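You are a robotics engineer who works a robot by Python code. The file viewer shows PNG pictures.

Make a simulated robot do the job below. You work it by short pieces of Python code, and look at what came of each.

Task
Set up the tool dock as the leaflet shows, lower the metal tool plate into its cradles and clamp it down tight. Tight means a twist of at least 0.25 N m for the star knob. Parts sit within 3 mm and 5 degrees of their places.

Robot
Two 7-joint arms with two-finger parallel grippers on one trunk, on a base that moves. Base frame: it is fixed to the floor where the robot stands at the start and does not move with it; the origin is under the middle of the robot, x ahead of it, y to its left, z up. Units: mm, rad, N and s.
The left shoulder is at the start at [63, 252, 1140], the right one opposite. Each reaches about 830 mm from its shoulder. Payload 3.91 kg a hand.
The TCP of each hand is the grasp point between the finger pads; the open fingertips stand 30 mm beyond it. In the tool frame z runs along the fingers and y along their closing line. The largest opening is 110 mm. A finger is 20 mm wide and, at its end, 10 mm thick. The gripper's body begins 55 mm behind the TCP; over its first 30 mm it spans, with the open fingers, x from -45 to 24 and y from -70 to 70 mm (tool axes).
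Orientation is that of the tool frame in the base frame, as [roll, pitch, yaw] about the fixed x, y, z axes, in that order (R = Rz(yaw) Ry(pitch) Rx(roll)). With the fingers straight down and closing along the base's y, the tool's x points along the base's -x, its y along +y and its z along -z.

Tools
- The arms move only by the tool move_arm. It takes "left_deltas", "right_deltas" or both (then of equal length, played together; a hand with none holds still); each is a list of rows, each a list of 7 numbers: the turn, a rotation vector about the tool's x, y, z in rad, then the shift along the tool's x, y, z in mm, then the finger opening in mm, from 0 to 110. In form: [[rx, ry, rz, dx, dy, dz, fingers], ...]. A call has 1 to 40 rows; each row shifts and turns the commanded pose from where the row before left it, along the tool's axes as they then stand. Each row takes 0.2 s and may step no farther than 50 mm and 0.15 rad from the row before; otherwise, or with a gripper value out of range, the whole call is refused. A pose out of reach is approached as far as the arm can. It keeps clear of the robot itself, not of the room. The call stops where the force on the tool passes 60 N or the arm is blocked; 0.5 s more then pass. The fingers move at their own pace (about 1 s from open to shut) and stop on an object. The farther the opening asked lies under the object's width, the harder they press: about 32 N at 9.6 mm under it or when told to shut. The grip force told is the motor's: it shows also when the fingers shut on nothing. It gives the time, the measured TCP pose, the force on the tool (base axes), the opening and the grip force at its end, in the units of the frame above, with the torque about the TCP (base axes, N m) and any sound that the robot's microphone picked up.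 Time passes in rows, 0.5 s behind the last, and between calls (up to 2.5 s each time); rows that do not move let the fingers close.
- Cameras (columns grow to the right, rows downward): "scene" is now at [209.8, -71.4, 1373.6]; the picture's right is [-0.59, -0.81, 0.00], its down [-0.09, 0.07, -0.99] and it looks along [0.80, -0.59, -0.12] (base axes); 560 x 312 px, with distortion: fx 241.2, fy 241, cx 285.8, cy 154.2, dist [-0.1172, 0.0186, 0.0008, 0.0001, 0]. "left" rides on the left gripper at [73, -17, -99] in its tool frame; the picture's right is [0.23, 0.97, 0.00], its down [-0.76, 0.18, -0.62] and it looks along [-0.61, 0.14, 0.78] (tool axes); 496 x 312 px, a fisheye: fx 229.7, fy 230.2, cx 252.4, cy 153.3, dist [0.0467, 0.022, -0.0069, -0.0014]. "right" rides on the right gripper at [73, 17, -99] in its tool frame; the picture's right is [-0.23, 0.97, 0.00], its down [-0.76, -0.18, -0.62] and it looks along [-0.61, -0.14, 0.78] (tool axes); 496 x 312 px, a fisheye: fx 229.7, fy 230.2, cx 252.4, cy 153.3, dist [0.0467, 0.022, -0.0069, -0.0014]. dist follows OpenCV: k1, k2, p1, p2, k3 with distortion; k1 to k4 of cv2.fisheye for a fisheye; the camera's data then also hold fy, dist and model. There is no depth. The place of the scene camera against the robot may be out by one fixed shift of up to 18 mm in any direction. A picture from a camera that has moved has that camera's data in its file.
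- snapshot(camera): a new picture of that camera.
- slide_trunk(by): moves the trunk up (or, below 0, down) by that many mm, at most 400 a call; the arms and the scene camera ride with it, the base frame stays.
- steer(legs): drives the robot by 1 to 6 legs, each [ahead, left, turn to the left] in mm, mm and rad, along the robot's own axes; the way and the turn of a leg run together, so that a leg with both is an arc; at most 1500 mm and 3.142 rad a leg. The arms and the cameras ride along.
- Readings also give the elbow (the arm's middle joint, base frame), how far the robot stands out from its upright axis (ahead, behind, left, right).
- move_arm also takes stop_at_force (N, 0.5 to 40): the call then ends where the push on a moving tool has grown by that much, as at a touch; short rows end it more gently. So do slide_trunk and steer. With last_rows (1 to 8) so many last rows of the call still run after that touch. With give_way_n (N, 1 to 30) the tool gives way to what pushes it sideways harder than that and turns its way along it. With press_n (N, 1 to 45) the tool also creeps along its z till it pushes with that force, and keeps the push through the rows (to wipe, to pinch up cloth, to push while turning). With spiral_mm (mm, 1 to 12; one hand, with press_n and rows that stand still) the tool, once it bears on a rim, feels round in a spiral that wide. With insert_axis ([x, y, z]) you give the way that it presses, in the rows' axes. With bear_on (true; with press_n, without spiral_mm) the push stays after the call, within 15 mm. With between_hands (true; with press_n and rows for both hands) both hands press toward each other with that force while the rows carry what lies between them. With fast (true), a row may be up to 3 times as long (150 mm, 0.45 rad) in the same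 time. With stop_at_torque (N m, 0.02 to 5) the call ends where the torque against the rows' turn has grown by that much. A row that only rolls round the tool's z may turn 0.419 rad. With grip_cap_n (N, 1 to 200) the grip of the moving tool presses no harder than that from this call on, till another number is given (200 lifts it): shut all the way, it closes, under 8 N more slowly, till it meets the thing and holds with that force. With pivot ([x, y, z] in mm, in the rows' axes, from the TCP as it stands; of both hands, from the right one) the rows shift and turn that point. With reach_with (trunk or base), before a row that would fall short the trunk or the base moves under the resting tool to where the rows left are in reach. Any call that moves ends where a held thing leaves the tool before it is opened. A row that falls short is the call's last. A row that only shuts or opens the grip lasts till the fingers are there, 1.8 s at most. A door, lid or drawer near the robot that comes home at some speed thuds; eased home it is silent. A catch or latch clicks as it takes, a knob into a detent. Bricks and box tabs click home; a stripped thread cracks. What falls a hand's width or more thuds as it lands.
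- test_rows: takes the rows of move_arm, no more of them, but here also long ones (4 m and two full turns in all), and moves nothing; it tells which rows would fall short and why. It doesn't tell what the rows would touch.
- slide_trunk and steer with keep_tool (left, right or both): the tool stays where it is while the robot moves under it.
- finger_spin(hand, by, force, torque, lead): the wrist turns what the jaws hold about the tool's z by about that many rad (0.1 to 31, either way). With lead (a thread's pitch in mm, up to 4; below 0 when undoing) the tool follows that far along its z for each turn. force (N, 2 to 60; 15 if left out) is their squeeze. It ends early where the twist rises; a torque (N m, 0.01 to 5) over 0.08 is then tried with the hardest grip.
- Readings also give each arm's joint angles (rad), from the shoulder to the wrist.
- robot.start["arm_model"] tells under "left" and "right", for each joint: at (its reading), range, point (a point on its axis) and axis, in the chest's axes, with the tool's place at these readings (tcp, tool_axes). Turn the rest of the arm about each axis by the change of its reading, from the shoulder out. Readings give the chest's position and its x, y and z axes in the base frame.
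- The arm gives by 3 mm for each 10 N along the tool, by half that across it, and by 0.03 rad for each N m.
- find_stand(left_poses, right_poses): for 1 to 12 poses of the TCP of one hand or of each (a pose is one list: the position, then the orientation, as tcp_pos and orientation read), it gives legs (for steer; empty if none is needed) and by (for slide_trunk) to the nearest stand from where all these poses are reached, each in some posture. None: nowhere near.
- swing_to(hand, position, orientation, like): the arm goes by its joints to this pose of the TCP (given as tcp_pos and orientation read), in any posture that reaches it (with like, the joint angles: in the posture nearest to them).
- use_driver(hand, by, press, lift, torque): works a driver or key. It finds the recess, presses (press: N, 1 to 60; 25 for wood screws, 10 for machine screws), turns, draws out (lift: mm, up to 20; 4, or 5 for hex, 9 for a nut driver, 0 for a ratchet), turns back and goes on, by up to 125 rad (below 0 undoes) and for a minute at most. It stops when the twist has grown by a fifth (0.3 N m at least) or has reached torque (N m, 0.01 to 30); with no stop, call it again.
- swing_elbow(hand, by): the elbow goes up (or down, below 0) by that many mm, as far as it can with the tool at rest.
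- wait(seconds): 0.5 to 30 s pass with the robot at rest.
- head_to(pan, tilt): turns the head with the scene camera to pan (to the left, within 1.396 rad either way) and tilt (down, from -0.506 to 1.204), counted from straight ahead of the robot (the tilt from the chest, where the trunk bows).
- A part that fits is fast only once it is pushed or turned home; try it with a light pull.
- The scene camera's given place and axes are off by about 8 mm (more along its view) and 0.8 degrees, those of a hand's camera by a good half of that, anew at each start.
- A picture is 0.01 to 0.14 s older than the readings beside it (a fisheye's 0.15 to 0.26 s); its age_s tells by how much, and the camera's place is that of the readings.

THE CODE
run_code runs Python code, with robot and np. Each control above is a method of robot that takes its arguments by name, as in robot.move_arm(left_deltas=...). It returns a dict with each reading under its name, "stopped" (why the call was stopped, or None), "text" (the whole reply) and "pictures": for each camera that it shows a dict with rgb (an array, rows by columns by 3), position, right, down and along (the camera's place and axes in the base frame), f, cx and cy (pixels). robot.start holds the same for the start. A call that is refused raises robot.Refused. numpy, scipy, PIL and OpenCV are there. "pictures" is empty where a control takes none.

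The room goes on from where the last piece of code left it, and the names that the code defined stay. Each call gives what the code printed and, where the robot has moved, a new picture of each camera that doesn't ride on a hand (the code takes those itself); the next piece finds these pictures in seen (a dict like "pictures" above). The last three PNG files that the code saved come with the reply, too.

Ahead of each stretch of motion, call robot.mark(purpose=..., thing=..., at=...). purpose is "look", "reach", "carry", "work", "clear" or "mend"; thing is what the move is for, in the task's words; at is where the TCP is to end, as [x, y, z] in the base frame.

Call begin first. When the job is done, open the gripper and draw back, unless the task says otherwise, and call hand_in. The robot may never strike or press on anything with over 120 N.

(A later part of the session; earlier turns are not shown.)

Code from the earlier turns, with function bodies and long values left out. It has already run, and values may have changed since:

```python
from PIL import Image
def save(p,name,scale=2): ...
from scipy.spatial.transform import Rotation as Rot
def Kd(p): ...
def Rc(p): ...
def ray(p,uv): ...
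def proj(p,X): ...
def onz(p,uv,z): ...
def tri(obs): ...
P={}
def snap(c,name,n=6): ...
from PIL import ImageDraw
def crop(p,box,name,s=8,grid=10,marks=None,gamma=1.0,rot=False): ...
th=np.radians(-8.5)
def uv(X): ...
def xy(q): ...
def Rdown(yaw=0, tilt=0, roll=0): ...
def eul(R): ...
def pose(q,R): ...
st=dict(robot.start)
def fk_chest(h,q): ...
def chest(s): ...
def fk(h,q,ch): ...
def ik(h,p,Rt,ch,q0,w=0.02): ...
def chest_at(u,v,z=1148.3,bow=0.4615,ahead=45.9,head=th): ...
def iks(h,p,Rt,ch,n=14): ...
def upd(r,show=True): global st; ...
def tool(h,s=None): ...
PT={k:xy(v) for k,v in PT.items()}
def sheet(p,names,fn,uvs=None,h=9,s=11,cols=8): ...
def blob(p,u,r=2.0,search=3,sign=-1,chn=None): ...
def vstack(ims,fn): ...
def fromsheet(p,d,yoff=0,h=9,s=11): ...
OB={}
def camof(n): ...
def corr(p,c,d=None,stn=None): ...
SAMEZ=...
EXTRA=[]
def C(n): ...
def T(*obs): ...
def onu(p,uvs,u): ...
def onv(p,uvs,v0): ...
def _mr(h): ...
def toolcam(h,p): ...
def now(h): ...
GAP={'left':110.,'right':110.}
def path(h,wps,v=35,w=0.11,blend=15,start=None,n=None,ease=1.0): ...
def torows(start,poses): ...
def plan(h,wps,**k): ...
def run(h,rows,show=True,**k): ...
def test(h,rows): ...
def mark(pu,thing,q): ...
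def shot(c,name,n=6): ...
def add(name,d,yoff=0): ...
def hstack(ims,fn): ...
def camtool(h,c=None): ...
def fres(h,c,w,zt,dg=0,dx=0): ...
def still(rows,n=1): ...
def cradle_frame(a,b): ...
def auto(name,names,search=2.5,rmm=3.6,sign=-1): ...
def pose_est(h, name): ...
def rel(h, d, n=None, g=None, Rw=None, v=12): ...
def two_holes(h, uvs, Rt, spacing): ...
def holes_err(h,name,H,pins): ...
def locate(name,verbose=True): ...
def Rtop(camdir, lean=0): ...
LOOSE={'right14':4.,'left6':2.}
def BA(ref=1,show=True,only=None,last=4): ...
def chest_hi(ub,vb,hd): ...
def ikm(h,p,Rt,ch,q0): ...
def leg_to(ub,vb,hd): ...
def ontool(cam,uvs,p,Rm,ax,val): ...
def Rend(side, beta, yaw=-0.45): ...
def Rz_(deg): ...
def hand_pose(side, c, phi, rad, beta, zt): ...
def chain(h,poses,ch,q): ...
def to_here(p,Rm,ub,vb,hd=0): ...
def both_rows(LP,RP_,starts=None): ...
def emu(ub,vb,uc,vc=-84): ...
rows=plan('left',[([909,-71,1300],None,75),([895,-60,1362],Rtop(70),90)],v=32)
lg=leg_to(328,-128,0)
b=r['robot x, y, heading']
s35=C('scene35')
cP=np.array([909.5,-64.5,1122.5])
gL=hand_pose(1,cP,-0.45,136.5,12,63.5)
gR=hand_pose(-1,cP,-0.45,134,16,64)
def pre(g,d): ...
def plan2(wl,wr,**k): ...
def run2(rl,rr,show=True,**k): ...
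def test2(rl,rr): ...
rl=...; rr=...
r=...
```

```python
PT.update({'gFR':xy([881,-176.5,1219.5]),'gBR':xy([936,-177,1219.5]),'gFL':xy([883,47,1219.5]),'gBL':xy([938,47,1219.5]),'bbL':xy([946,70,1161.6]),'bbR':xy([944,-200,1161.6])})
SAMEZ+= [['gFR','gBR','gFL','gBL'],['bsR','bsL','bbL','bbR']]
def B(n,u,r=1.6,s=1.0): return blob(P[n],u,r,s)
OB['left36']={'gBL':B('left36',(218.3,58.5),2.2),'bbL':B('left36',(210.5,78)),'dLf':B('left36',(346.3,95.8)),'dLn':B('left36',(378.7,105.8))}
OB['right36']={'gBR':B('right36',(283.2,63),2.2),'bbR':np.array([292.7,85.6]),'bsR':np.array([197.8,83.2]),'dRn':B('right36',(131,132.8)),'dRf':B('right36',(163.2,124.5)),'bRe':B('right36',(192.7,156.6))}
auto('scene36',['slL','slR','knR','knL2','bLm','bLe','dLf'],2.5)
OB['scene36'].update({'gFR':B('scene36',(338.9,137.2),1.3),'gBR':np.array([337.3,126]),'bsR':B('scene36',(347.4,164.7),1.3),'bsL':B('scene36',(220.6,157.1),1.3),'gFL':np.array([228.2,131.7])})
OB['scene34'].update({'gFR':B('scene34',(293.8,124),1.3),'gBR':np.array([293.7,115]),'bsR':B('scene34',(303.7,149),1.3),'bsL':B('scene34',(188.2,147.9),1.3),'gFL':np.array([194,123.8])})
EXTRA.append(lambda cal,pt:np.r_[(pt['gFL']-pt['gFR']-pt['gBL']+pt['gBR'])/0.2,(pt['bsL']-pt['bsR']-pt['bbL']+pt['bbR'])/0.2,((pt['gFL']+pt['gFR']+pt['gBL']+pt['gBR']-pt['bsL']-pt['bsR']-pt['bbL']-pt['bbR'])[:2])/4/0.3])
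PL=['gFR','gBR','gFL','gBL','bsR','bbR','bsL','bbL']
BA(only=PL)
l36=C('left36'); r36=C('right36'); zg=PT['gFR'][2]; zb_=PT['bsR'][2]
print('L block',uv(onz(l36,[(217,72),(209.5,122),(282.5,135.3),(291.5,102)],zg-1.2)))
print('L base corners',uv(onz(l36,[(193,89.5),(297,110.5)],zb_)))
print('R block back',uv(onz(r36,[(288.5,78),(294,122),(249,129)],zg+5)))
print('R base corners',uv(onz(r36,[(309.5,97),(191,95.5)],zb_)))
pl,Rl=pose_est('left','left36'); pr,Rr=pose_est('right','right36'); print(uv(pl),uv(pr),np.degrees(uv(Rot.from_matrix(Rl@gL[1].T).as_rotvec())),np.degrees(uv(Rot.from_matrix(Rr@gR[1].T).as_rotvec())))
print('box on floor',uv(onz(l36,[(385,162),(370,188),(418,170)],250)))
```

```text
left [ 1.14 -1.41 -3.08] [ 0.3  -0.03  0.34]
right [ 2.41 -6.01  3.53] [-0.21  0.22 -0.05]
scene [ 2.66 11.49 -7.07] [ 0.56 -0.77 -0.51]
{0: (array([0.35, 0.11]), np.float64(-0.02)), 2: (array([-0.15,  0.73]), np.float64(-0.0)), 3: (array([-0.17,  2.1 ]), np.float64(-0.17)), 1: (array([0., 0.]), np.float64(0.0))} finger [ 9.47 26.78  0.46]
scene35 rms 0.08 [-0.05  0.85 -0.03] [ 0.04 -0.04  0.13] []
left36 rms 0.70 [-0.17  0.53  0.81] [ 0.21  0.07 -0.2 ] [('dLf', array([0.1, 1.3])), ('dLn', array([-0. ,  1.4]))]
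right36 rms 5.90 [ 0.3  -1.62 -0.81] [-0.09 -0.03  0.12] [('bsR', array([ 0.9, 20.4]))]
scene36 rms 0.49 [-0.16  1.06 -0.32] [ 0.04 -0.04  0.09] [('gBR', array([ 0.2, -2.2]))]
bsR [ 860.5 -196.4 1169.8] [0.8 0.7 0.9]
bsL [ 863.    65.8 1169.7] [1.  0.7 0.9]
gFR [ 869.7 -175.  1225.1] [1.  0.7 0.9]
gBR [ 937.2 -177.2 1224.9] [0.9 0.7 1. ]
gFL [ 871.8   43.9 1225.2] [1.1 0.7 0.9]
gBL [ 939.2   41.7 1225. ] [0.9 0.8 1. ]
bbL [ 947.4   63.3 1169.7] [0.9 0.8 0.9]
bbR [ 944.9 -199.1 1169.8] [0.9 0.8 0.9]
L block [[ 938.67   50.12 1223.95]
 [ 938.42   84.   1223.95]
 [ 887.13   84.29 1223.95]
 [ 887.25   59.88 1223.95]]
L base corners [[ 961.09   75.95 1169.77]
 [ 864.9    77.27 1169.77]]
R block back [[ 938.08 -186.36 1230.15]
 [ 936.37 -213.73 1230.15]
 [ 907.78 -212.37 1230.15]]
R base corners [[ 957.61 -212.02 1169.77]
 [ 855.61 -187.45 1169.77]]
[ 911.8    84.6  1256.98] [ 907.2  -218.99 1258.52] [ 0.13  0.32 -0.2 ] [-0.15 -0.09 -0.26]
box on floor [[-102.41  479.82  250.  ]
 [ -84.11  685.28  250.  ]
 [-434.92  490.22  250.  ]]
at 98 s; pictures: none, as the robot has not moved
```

```python
import inspect
np.set_printoptions(precision=3,suppress=True,linewidth=180)
for s in ['scene34','scene35','left36','right36','scene36']:
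    print(s,{k:np.array(v).round(1).tolist() for k,v in OB[s].items() if k in PL})
def annotate(name,fn,scale=3,obs=True):
    im=Image.fromarray(P[name]['rgb']).resize((P[name]['rgb'].shape[1]*scale,P[name]['rgb'].shape[0]*scale),Image.BICUBIC); d=ImageDraw.Draw(im)
    for k,v in OB.get(name,{}).items():
        X=(v[0]+.5)*scale;Y=(v[1]+.5)*scale; d.ellipse([X-5,Y-5,X+5,Y+5],outline=(255,0,255)); d.text((X+6,Y-6),k,fill=(0,255,255))
    im.save(fn)
annotate('left36','a.png');annotate('right36','b.png');annotate('scene36','c.png')
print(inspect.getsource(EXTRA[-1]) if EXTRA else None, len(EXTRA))
```

```text
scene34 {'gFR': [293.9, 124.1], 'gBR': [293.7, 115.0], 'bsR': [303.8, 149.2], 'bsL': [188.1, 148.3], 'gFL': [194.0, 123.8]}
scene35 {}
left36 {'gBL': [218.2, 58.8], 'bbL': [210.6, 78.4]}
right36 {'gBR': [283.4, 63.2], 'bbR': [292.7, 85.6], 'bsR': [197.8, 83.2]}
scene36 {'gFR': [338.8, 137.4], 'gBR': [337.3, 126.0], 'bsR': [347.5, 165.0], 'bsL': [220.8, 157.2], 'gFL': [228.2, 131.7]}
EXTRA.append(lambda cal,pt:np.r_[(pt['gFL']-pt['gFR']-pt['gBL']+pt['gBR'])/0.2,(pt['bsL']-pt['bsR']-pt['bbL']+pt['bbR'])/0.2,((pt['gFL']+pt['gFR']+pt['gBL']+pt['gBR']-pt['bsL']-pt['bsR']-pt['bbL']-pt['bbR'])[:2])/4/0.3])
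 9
at 98 s; pictures: a.png, b.png, c.png
```

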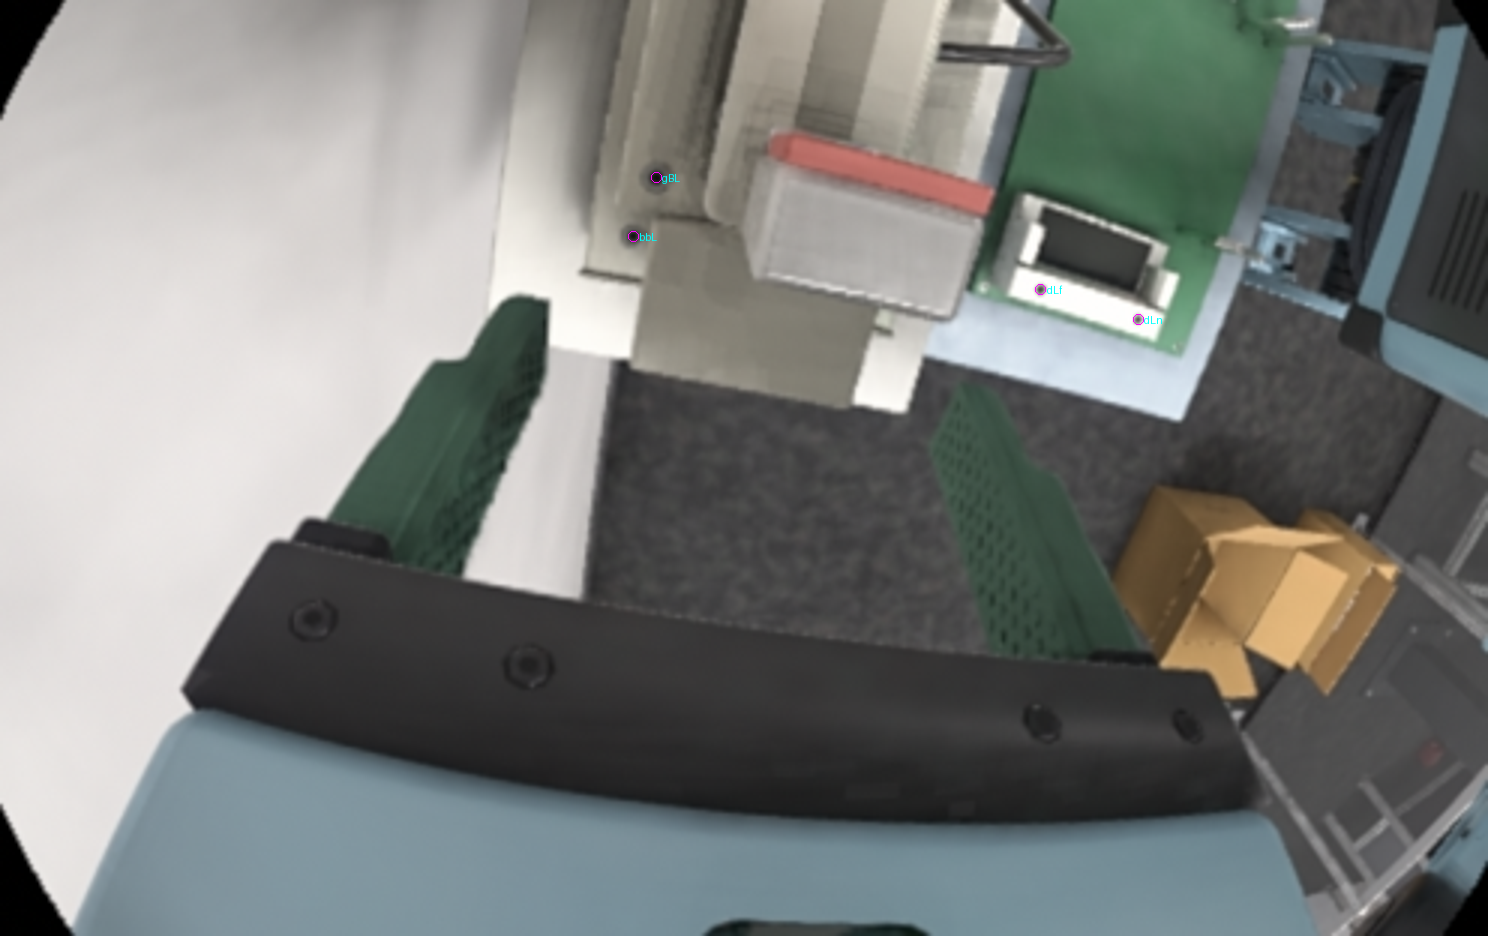

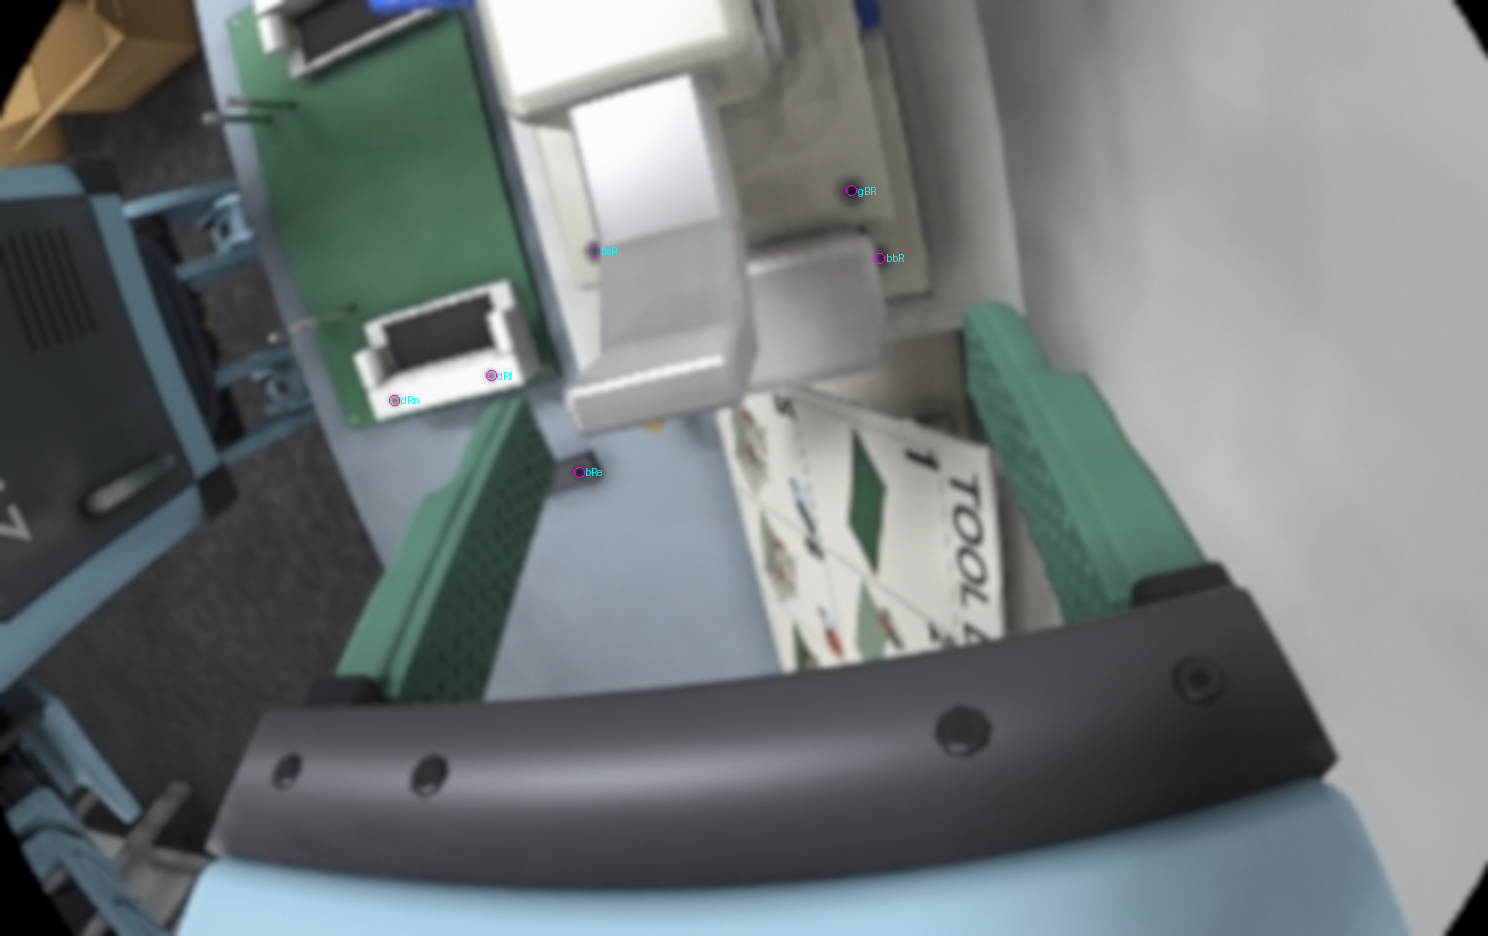

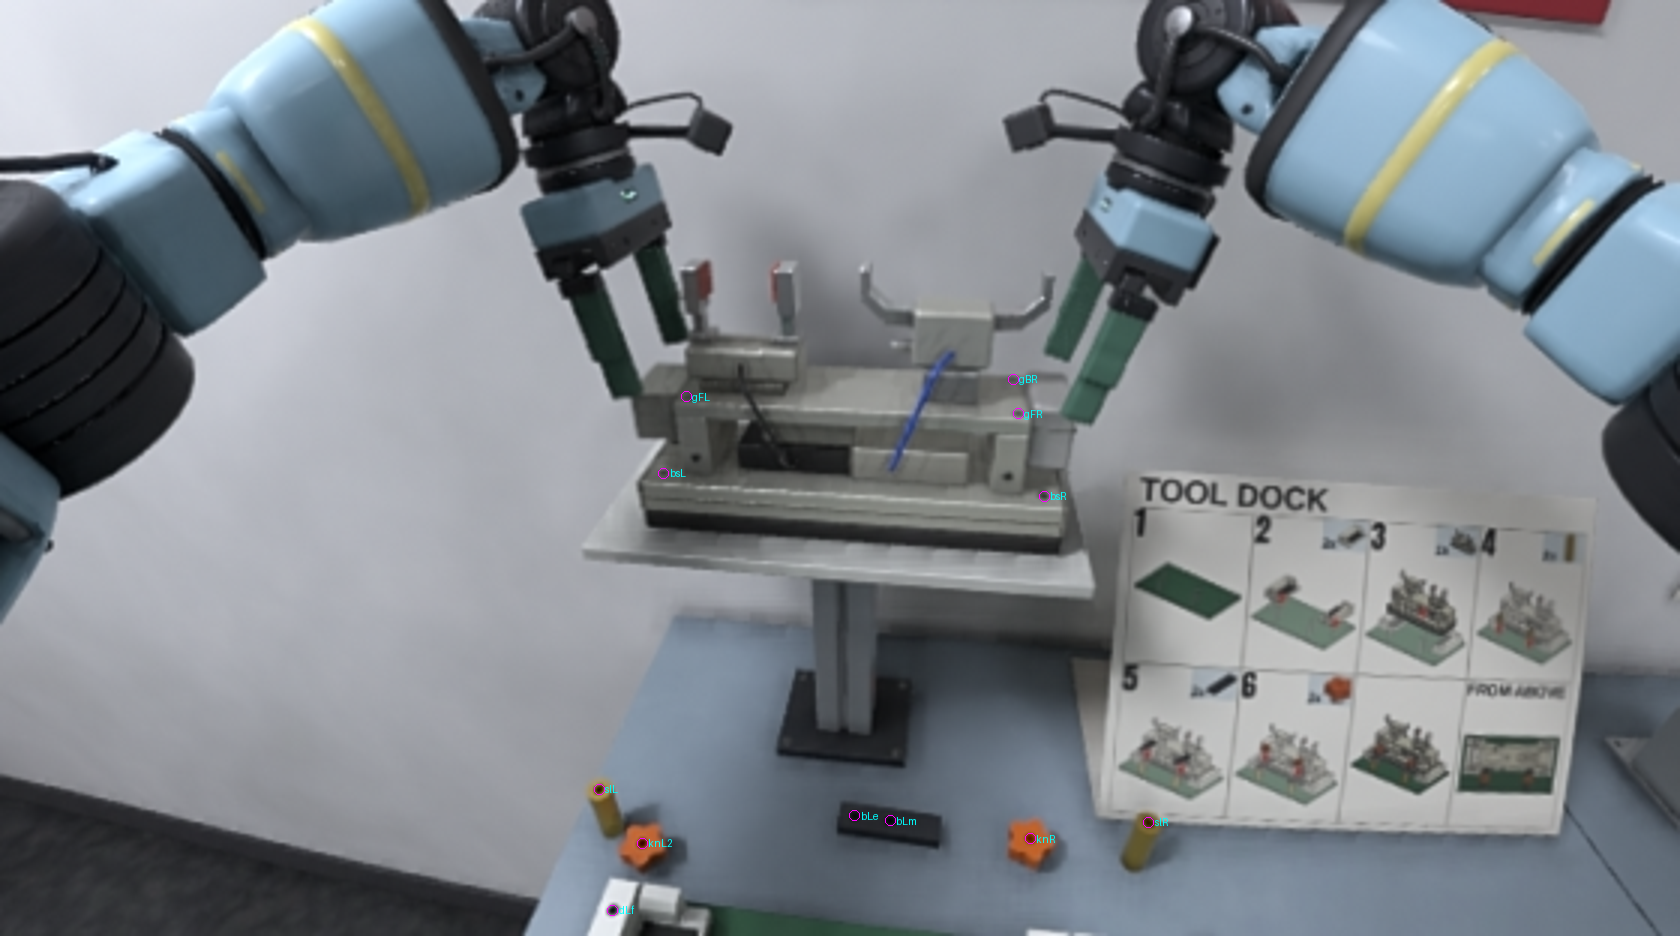

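```python
OB['right36']['gFR']=OB['right36'].pop('bsR')
for s in ['scene34','scene36']: OB[s].pop('gBR',None)
import time; t0=time.time()
BA(only=PL+['dRn','dRf','dLn','dLf','poR','poL','stR','stL','slL','slR','knL2','knR','bLm','bLe','bRm','bRe'],last=5); print(time.time()-t0)
```

```text
left [ 1.162 -0.991 -2.502] [ 0.36  -0.032  0.318]
right [ 2.495 -5.663  3.842] [-0.172  0.2   -0.027]
scene [ 3.39  11.254 -6.306] [ 0.48  -0.786 -0.457]
{0: (array([0.364, 0.307]), np.float64(-0.03)), 2: (array([0.029, 0.537]), np.float64(0.01)), 3: (array([-0.569,  1.286]), np.float64(0.01)), 1: (array([0., 0.]), np.float64(0.0))} finger [ 9.406 26.242  0.195]
scene34 rms 0.08 [-0.258  0.44   0.18 ] [-0.001 -0.002  0.022] []
scene35 rms 0.08 [-0.039  0.222 -0.014] [ 0.037 -0.028 -0.007] []
left36 rms 0.18 [-0.627  2.262  0.83 ] [ 0.168  0.065 -0.082] []
right36 rms 0.16 [ 0.269 -2.335 -0.048] [-0.126 -0.017  0.08 ] []
scene36 rms 0.11 [ 0.3    0.124 -0.264] [ 0.045 -0.005 -0.013] []
slL [775.  128.9 917.1] [0.5 0.4 0.7]
slR [ 791.6 -308.5  917.2] [0.5 0.4 0.7]
knR [ 790.3 -220.   886.6] [0.5 0.4 0.7]
bLm [ 804.7 -106.   872.9] [0.5 0.4 0.7]
bLe [806.4 -75.9 873. ] [0.5 0.4 0.7]
bRm [ 674.9 -357.1  873. ] [0.5 0.4 0.7]
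bRe [ 704.8 -353.6  873. ] [0.5 0.4 0.7]
poR [ 523.3 -170.5  946.2] [0.5 0.5 0.8]
poL [525.4   5.5 946.3] [0.6 0.5 0.8]
stR [ 554.1 -171.2  954.7] [0.5 0.5 0.8]
stL [555.9   4.8 954.7] [0.6 0.5 0.8]
knL2 [751.3  89.5 886.7] [0.5 0.4 0.7]
dRn [ 589.9 -249.7  912.6] [0.5 0.5 0.8]
dRf [ 679.8 -251.   912.7] [0.5 0.4 0.8]
dLn [592.9  83.6 912.6] [0.5 0.5 0.8]
dLf [683.1  82.8 912.7] [0.5 0.4 0.8]
bsR [ 873.  -199.7 1161.8] [1.  0.7 1. ]
bsL [ 873.9   69.  1161.8] [1.1 0.7 1. ]
gFR [ 881.1 -176.3 1220.1] [0.8 0.6 0.9]
gBR [ 937.8 -176.6 1220.1] [0.9 0.7 0.9]
gFL [ 881.9   46.5 1220.1] [0.9 0.7 0.9]
gBL [ 938.6   46.3 1220.1] [0.9 0.7 0.9]
bbL [ 946.8   69.1 1161.8] [0.9 0.8 1. ]
bbR [ 945.9 -199.6 1161.8] [0.9 0.7 1. ]
2.9375734329223633
at 98 s; pictures: none, as the robot has not moved
```

```python
for h,n,g in [('left','left36',gL),('right','right36',gR)]:
    p,Rm=pose_est(h,n); a,A=now(h)
    print(h,'fit',uv(p).round(1),'now',uv(a).round(1),'goal',uv(g[0]).round(1),'z axis',uv(Rm[:,2]).round(3),'y axis',uv(Rm[:,1]).round(3))
    d=45 if h=='left' else 48
    print('   lands',uv(p+d*Rm[:,2]).round(1),'tip',uv(p+(d+27)*Rm[:,2]).round(1),'cam',uv(p+d*Rm[:,2]+Rm@np.array([73,-17 if h=='left' else 17,-99])).round(1))
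# block tops
cl=C('left36'); cr=C('right36')
for nm,c,pts,z in [('L',cl,[(652,218),(630,365),(852,405),(875,310)],1218),('R',cr,[(868,235),(885,365),(750,265),(755,390)],1224)]:
    print(nm,[uv(onz(c,(np.array(q)/3-.5),z)).round(1) for q in pts])
crop(P['left36'],(180,30,340,150),'a.png',s=8); crop(P['right36'],(170,20,330,150),'b.png',s=8)
```

```text
left fit [ 910.7   88.2 1257. ] now [ 911.5   85.5 1256.9] goal [ 910.6   77.6 1212.4] z axis [-0.007 -0.206 -0.978] y axis [-1.     0.006  0.005]
   lands [ 910.4   79.  1212.9] tip [ 910.2   73.4 1186.5] cam [ 927.7   27.9 1324.8]
right fit [ 907.5 -217.7 1259.3] now [ 907.7 -216.7 1258.4] goal [ 908.4 -205.9 1212.5] z axis [ 0.004  0.272 -0.962] y axis [ 1.    -0.01   0.002]
   lands [ 907.7 -204.7 1213.1] tip [ 907.9 -197.3 1187.2] cam [ 925.  -161.6 1328.3]
L [array([ 938.1,   55.2, 1218. ]), array([ 937.7,   89.6, 1218. ]), array([ 883.8,   89.5, 1218. ]), array([ 884.7,   65.5, 1218. ])]
R [array([ 939., -186., 1224.]), array([ 937.5, -214.3, 1224. ]), array([ 913.7, -187. , 1224. ]), array([ 908.4, -214.1, 1224. ])]
at 98 s; pictures: a.png, b.png
```

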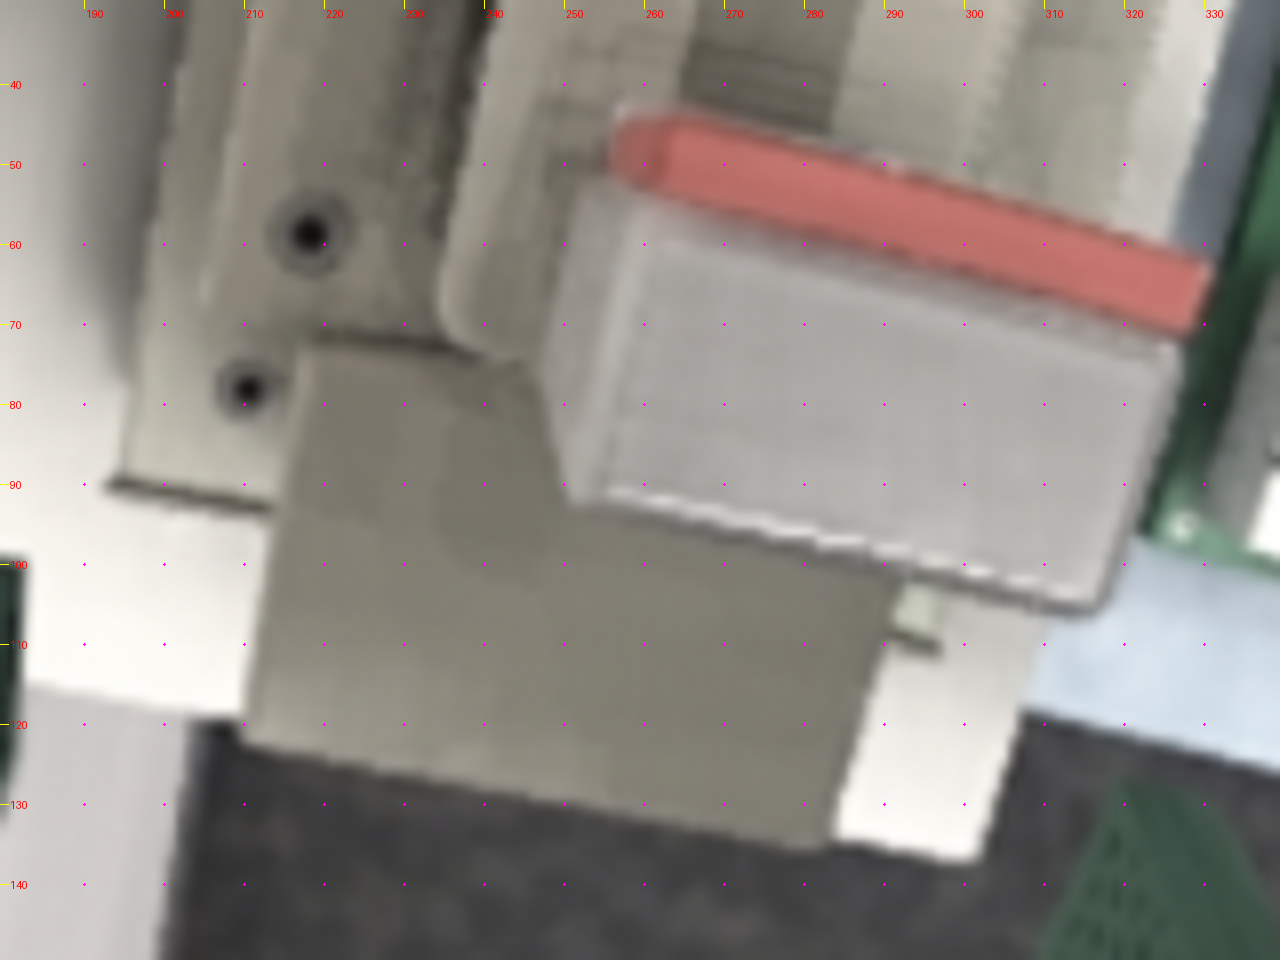

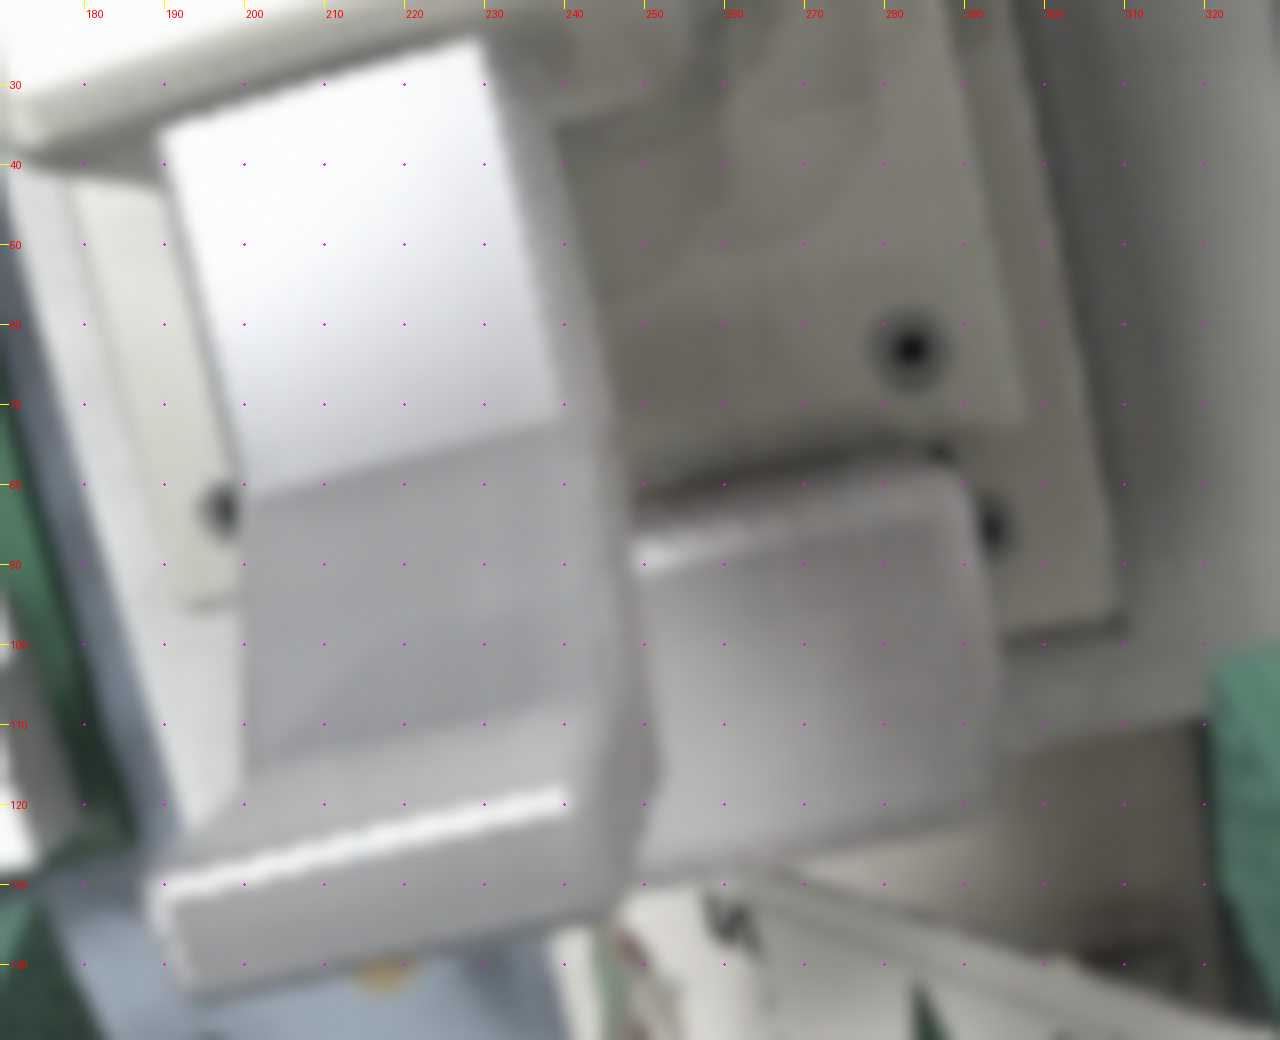

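```python
mark('reach','metal tool plate',uv(gL[0]))
def axial(h,d,du,g,n):
    p,Rm=now(h); dd=Rm.T@xy([du,0,0])+np.array([0,0,d])
    return [[0,0,0]+list(dd/n)+[g] for i in range(n)]
rl=axial('left',45,0.6,80,6); rr=axial('right',48,1.6,85,6)
r=run2(rl,rr,stop_at_force=4)
if not r['stopped']:
    r=run2([[0,0,0,0,0,0,0]],[[0,0,0,0,0,0,0]])
    shot('scene','scene37'); shot('left','left37'); shot('right','right37')
    save(P['left37'],'a.png'); save(P['right37'],'b.png'); crop(P['scene37'],(170,20,400,200),'c.png',s=6,grid=0)
```

```text
t 100.5 stopped: None
  >> left joints allow a turn about the tool's z of: [1.92, -4.189]
  >> right joints allow a turn about the tool's z of: [3.84, -2.094]
  left uvz [ 911.9   77.6 1211.6] F [-0.3  0.4 -0.3] T [ 0.02 -0.01 -0.01] gap 80.4 grip 0.0 q [ 2.01  0.43 -1.61  0.96 -1.23  1.67 -1.02]
  right uvz [ 909.2 -206.7 1212.9] F [-0.  -0.6 -0.8] T [-0.01 -0.02 -0.03] gap 84.9 grip 0.1 q [ 1.94  0.25 -1.44  0.93 -1.32  1.64 -0.82]
t 101.5 stopped: None
  >> left joints allow a turn about the tool's z of: [1.92, -4.189]
  >> right joints allow a turn about the tool's z of: [3.84, -2.094]
  left uvz [ 912.2   77.7 1211.4] F [-2.  -0.3  0.3] T [ 0.03 -0.09  0.02] gap 54.0 grip 31.8 q [ 2.01  0.43 -1.61  0.96 -1.23  1.67 -1.02]
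  right uvz [ 909.3 -205.8 1212.5] F [4.2 0.8 1. ] T [-0.02  0.04 -0.02] gap 59.9 grip 32.0 q [ 1.94  0.25 -1.44  0.93 -1.32  1.64 -0.82]
at 102 s; pictures: scene, a.png, b.png, c.png
```

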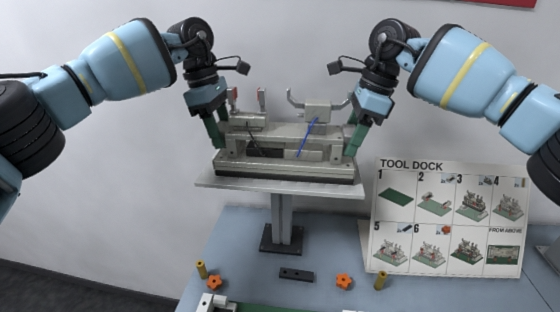

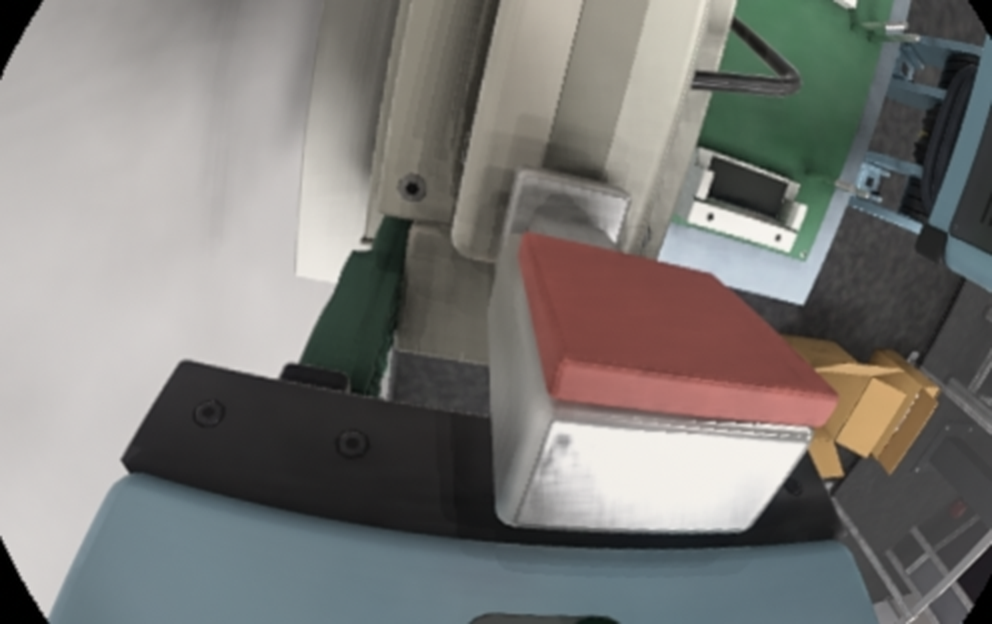

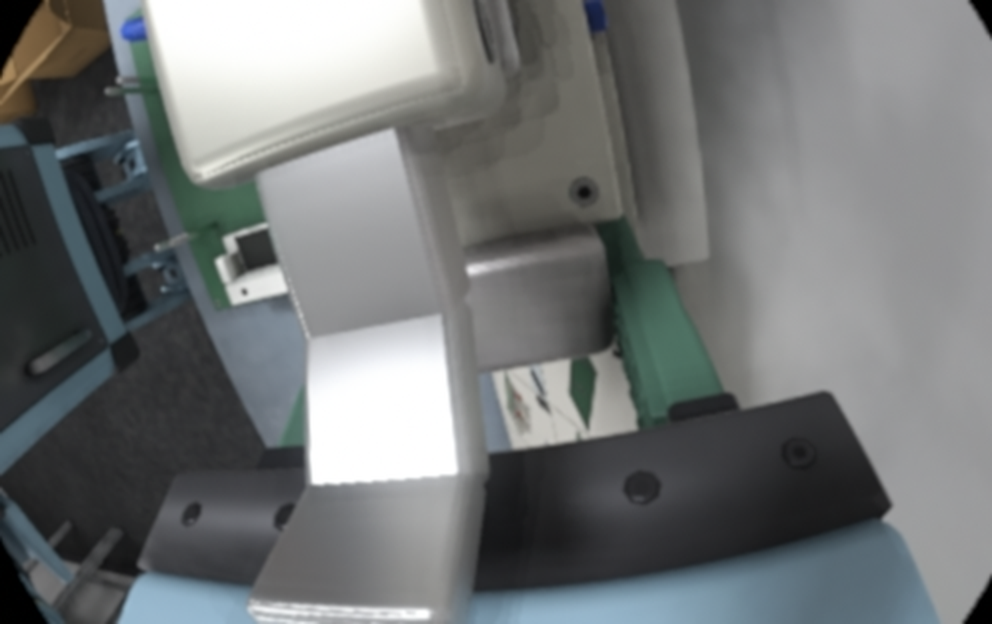

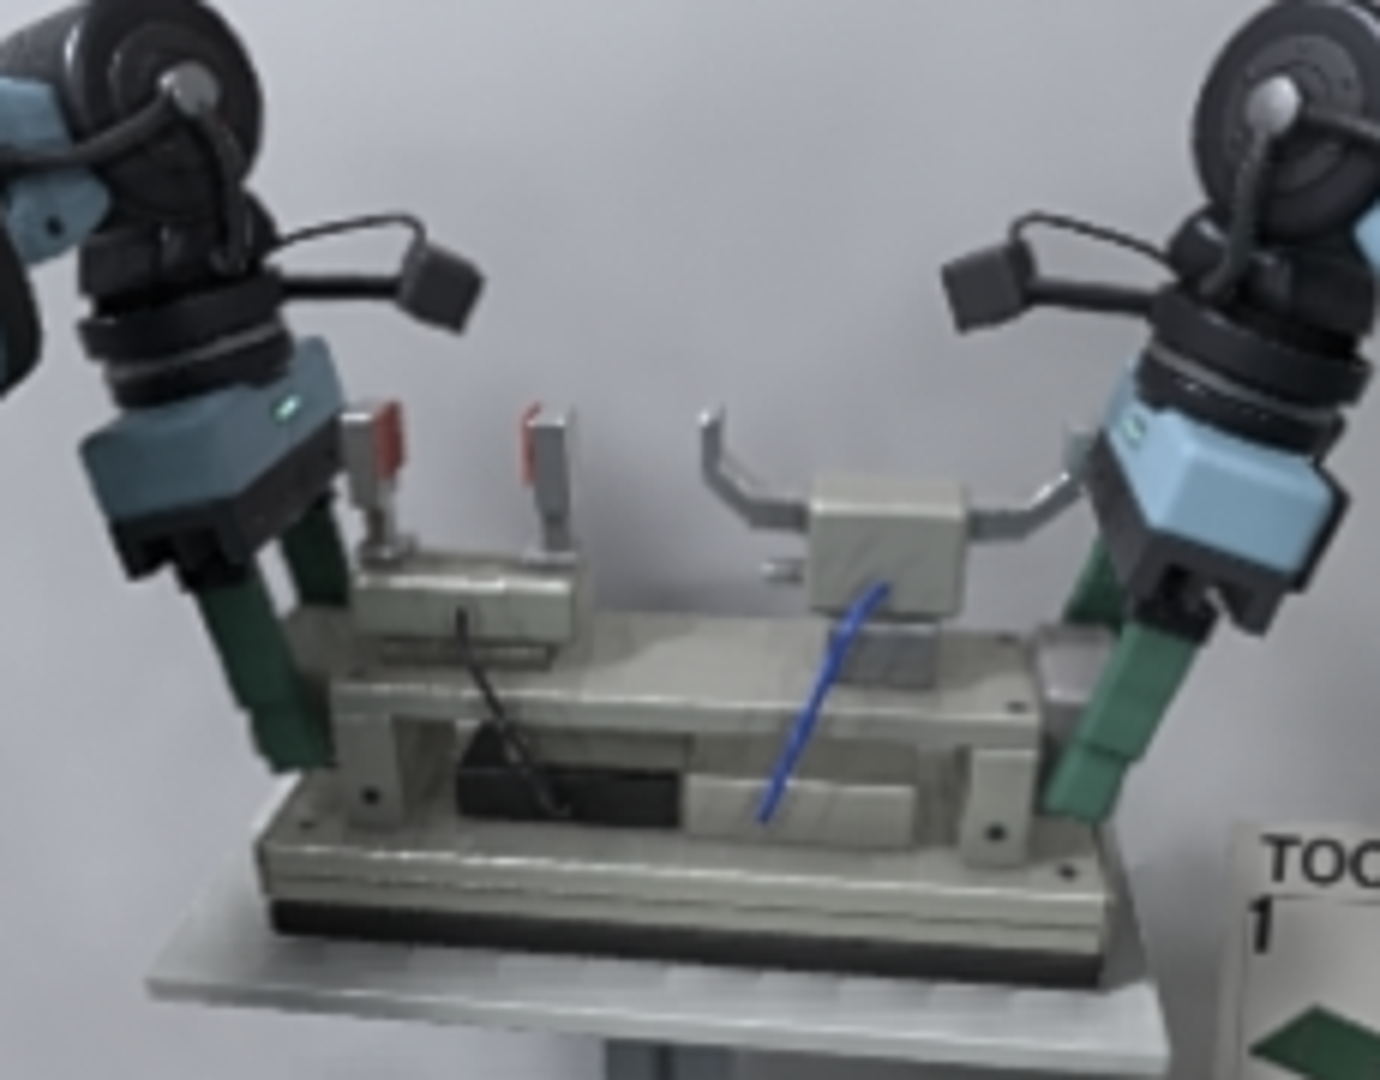

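```python
CMD={h:now(h) for h in ['left','right']}
G0={h:(CMD[h][0].copy(),CMD[h][1].copy()) for h in CMD}
def apply_rows(h,rows):
    p,Rm=CMD[h]
    for r_ in rows:
        p=p+Rm@np.array(r_[3:6]); Rm=Rm@Rot.from_rotvec(r_[:3]).as_matrix()
    CMD[h]=(p,Rm)
def shift2(ds,g=0):
    out={}
    for h in ['left','right']:
        Rm=CMD[h][1]; out[h]=[[0,0,0]+[float(a) for a in Rm.T@xy(d)]+[g] for d in ds]
    return out['left'],out['right']
def go2(rl,rr,**k):
    r=run2(rl,rr,**k)
    if not r['stopped']: apply_rows('left',rl); apply_rows('right',rr)
    return r
mark('carry','metal tool plate',uv(gL[0])+[0,0,20])
rl,rr=shift2([[0,0,3],[0,0,4],[0,0,5],[0,0,5],[0,0,3],[0,0,0],[0,0,0]])
r=go2(rl,rr)
shot('scene','scene38'); shot('left','left38'); shot('right','right38')
crop(P['scene38'],(170,20,400,200),'c.png',s=6,grid=0)
for h,q in [('left',(206,94)),('right',(291.5,95.5))]:
    print(h,blob(P[h+'37'],q,2.5,4),blob(P[h+'38'],q,2.5,6))
print(uv(st['left_mean force']),uv(st['right_mean force']))
```

```text
t 104.0 stopped: None
  >> left joints allow a turn about the tool's z of: [1.92, -4.189]
  >> right joints allow a turn about the tool's z of: [3.84, -2.094]
  left uvz [ 912.4   78.  1231.2] F [  0.6   1.4 -16.8] T [ 0.06 -0.03  0.03] gap 54.0 grip 31.4 q [ 2.04  0.42 -1.6   0.92 -1.23  1.7  -1.03]
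  right uvz [ 908.4 -205.1 1232.9] F [ -0.6  -1.8 -16.6] T [0.08 0.08 0.03] gap 59.5 grip 31.8 q [ 1.97  0.24 -1.43  0.9  -1.31  1.67 -0.82]
left [205.45  93.95] [205.35  93.9 ]
right [291.75  95.8 ] [291.9  95.9]
[  0.224   0.6   -16.49 ] [ -0.129  -0.555 -16.55 ]
at 104 s; pictures: scene, c.png
```

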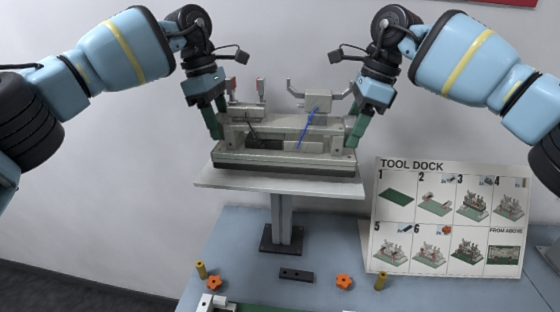

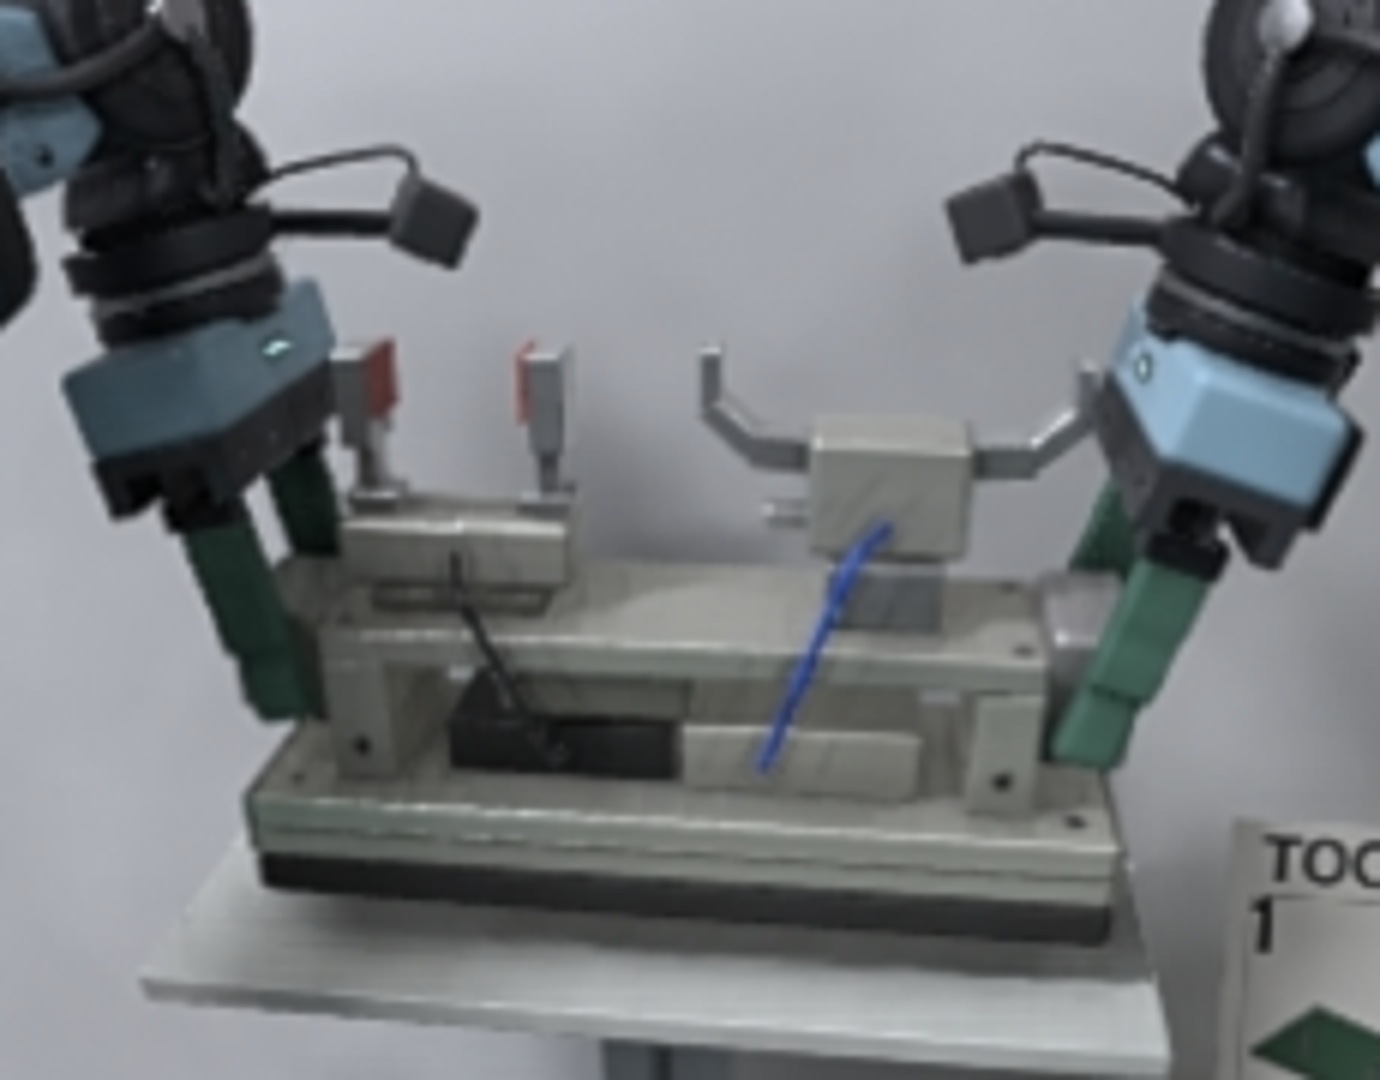

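```python
c0=np.array([910.6,-66.4,1122.5]); ph0=-0.2
def rigid(h,c,ph,ref=None):
    g,cc,pp=(G0,c0,ph0) if ref is None else ref
    Q=Rz_(ph-pp); return xy(c)+Q@(g[h][0]-xy(cc)),Q@g[h][1]
def ease(n):
    t=np.arange(1,n+1)/n; return t-np.sin(2*np.pi*t)/(2*np.pi)*0.85
def plate_rows(seq,g=0):
    return [torows(CMD[h],[rigid(h,c,ph)+(g,) for c,ph in seq]) for h in ['left','right']]
b=st['robot x, y, heading']; print(uv([b[0],b[1],0]),np.degrees(b[2]-th))
a=c0+[0,0,20]; e=np.array([718,-125.5,1140.])
seq=[(a+(e-a)*np.array([s,s**1.6,s**3]),ph0+(0.6-ph0)*s) for s in ease(12)]
rl,rr=plate_rows(seq)
print(np.linalg.norm(np.array(rl)[:,3:6],axis=1).round(0))
if test2(rl,rr):
    mark('carry','metal tool plate',uv(rigid('left',*seq[-1])[0]))
    r=go2(still(rl),still(rr))
    shot('scene','scene39'); shot('left','left39'); shot('right','right39')
    for h,q in [('left',(206,94)),('right',(291.5,95.5))]: print(h,blob(P[h+'39'],q,2.5,6))
    save(P['scene39'],'c.png',3)
```

```text
[ 323.397 -129.522    0.   ] 0.5931824271946396
[ 3.  7. 13. 20. 27. 31. 31. 28. 22. 14.  7.  3.]
12 rows: every row is in reach
t 107.1 stopped: None
  >> left joints allow a turn about the tool's z of: [2.793, -3.84]
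  >> right joints allow a turn about the tool's z of: [3.491, -2.793]
  left uvz [ 716.6   19.7 1227.4] F [  1.3  -2.  -16.9] T [ 0.05 -0.11  0.26] gap 54.0 grip 31.9 q [ 2.15  0.73 -1.57  1.91 -1.12  1.53 -0.36]
  right uvz [ 719.  -265.1 1228.1] F [ -1.1   0.4 -17.1] T [-0.02  0.07  0.18] gap 59.5 grip 31.6 q [ 1.99  0.76 -1.37  1.92 -1.18  1.58 -0.33]
left [205.35  94.05]
right [291.85  95.85]
at 107 s; pictures: scene, c.png
```

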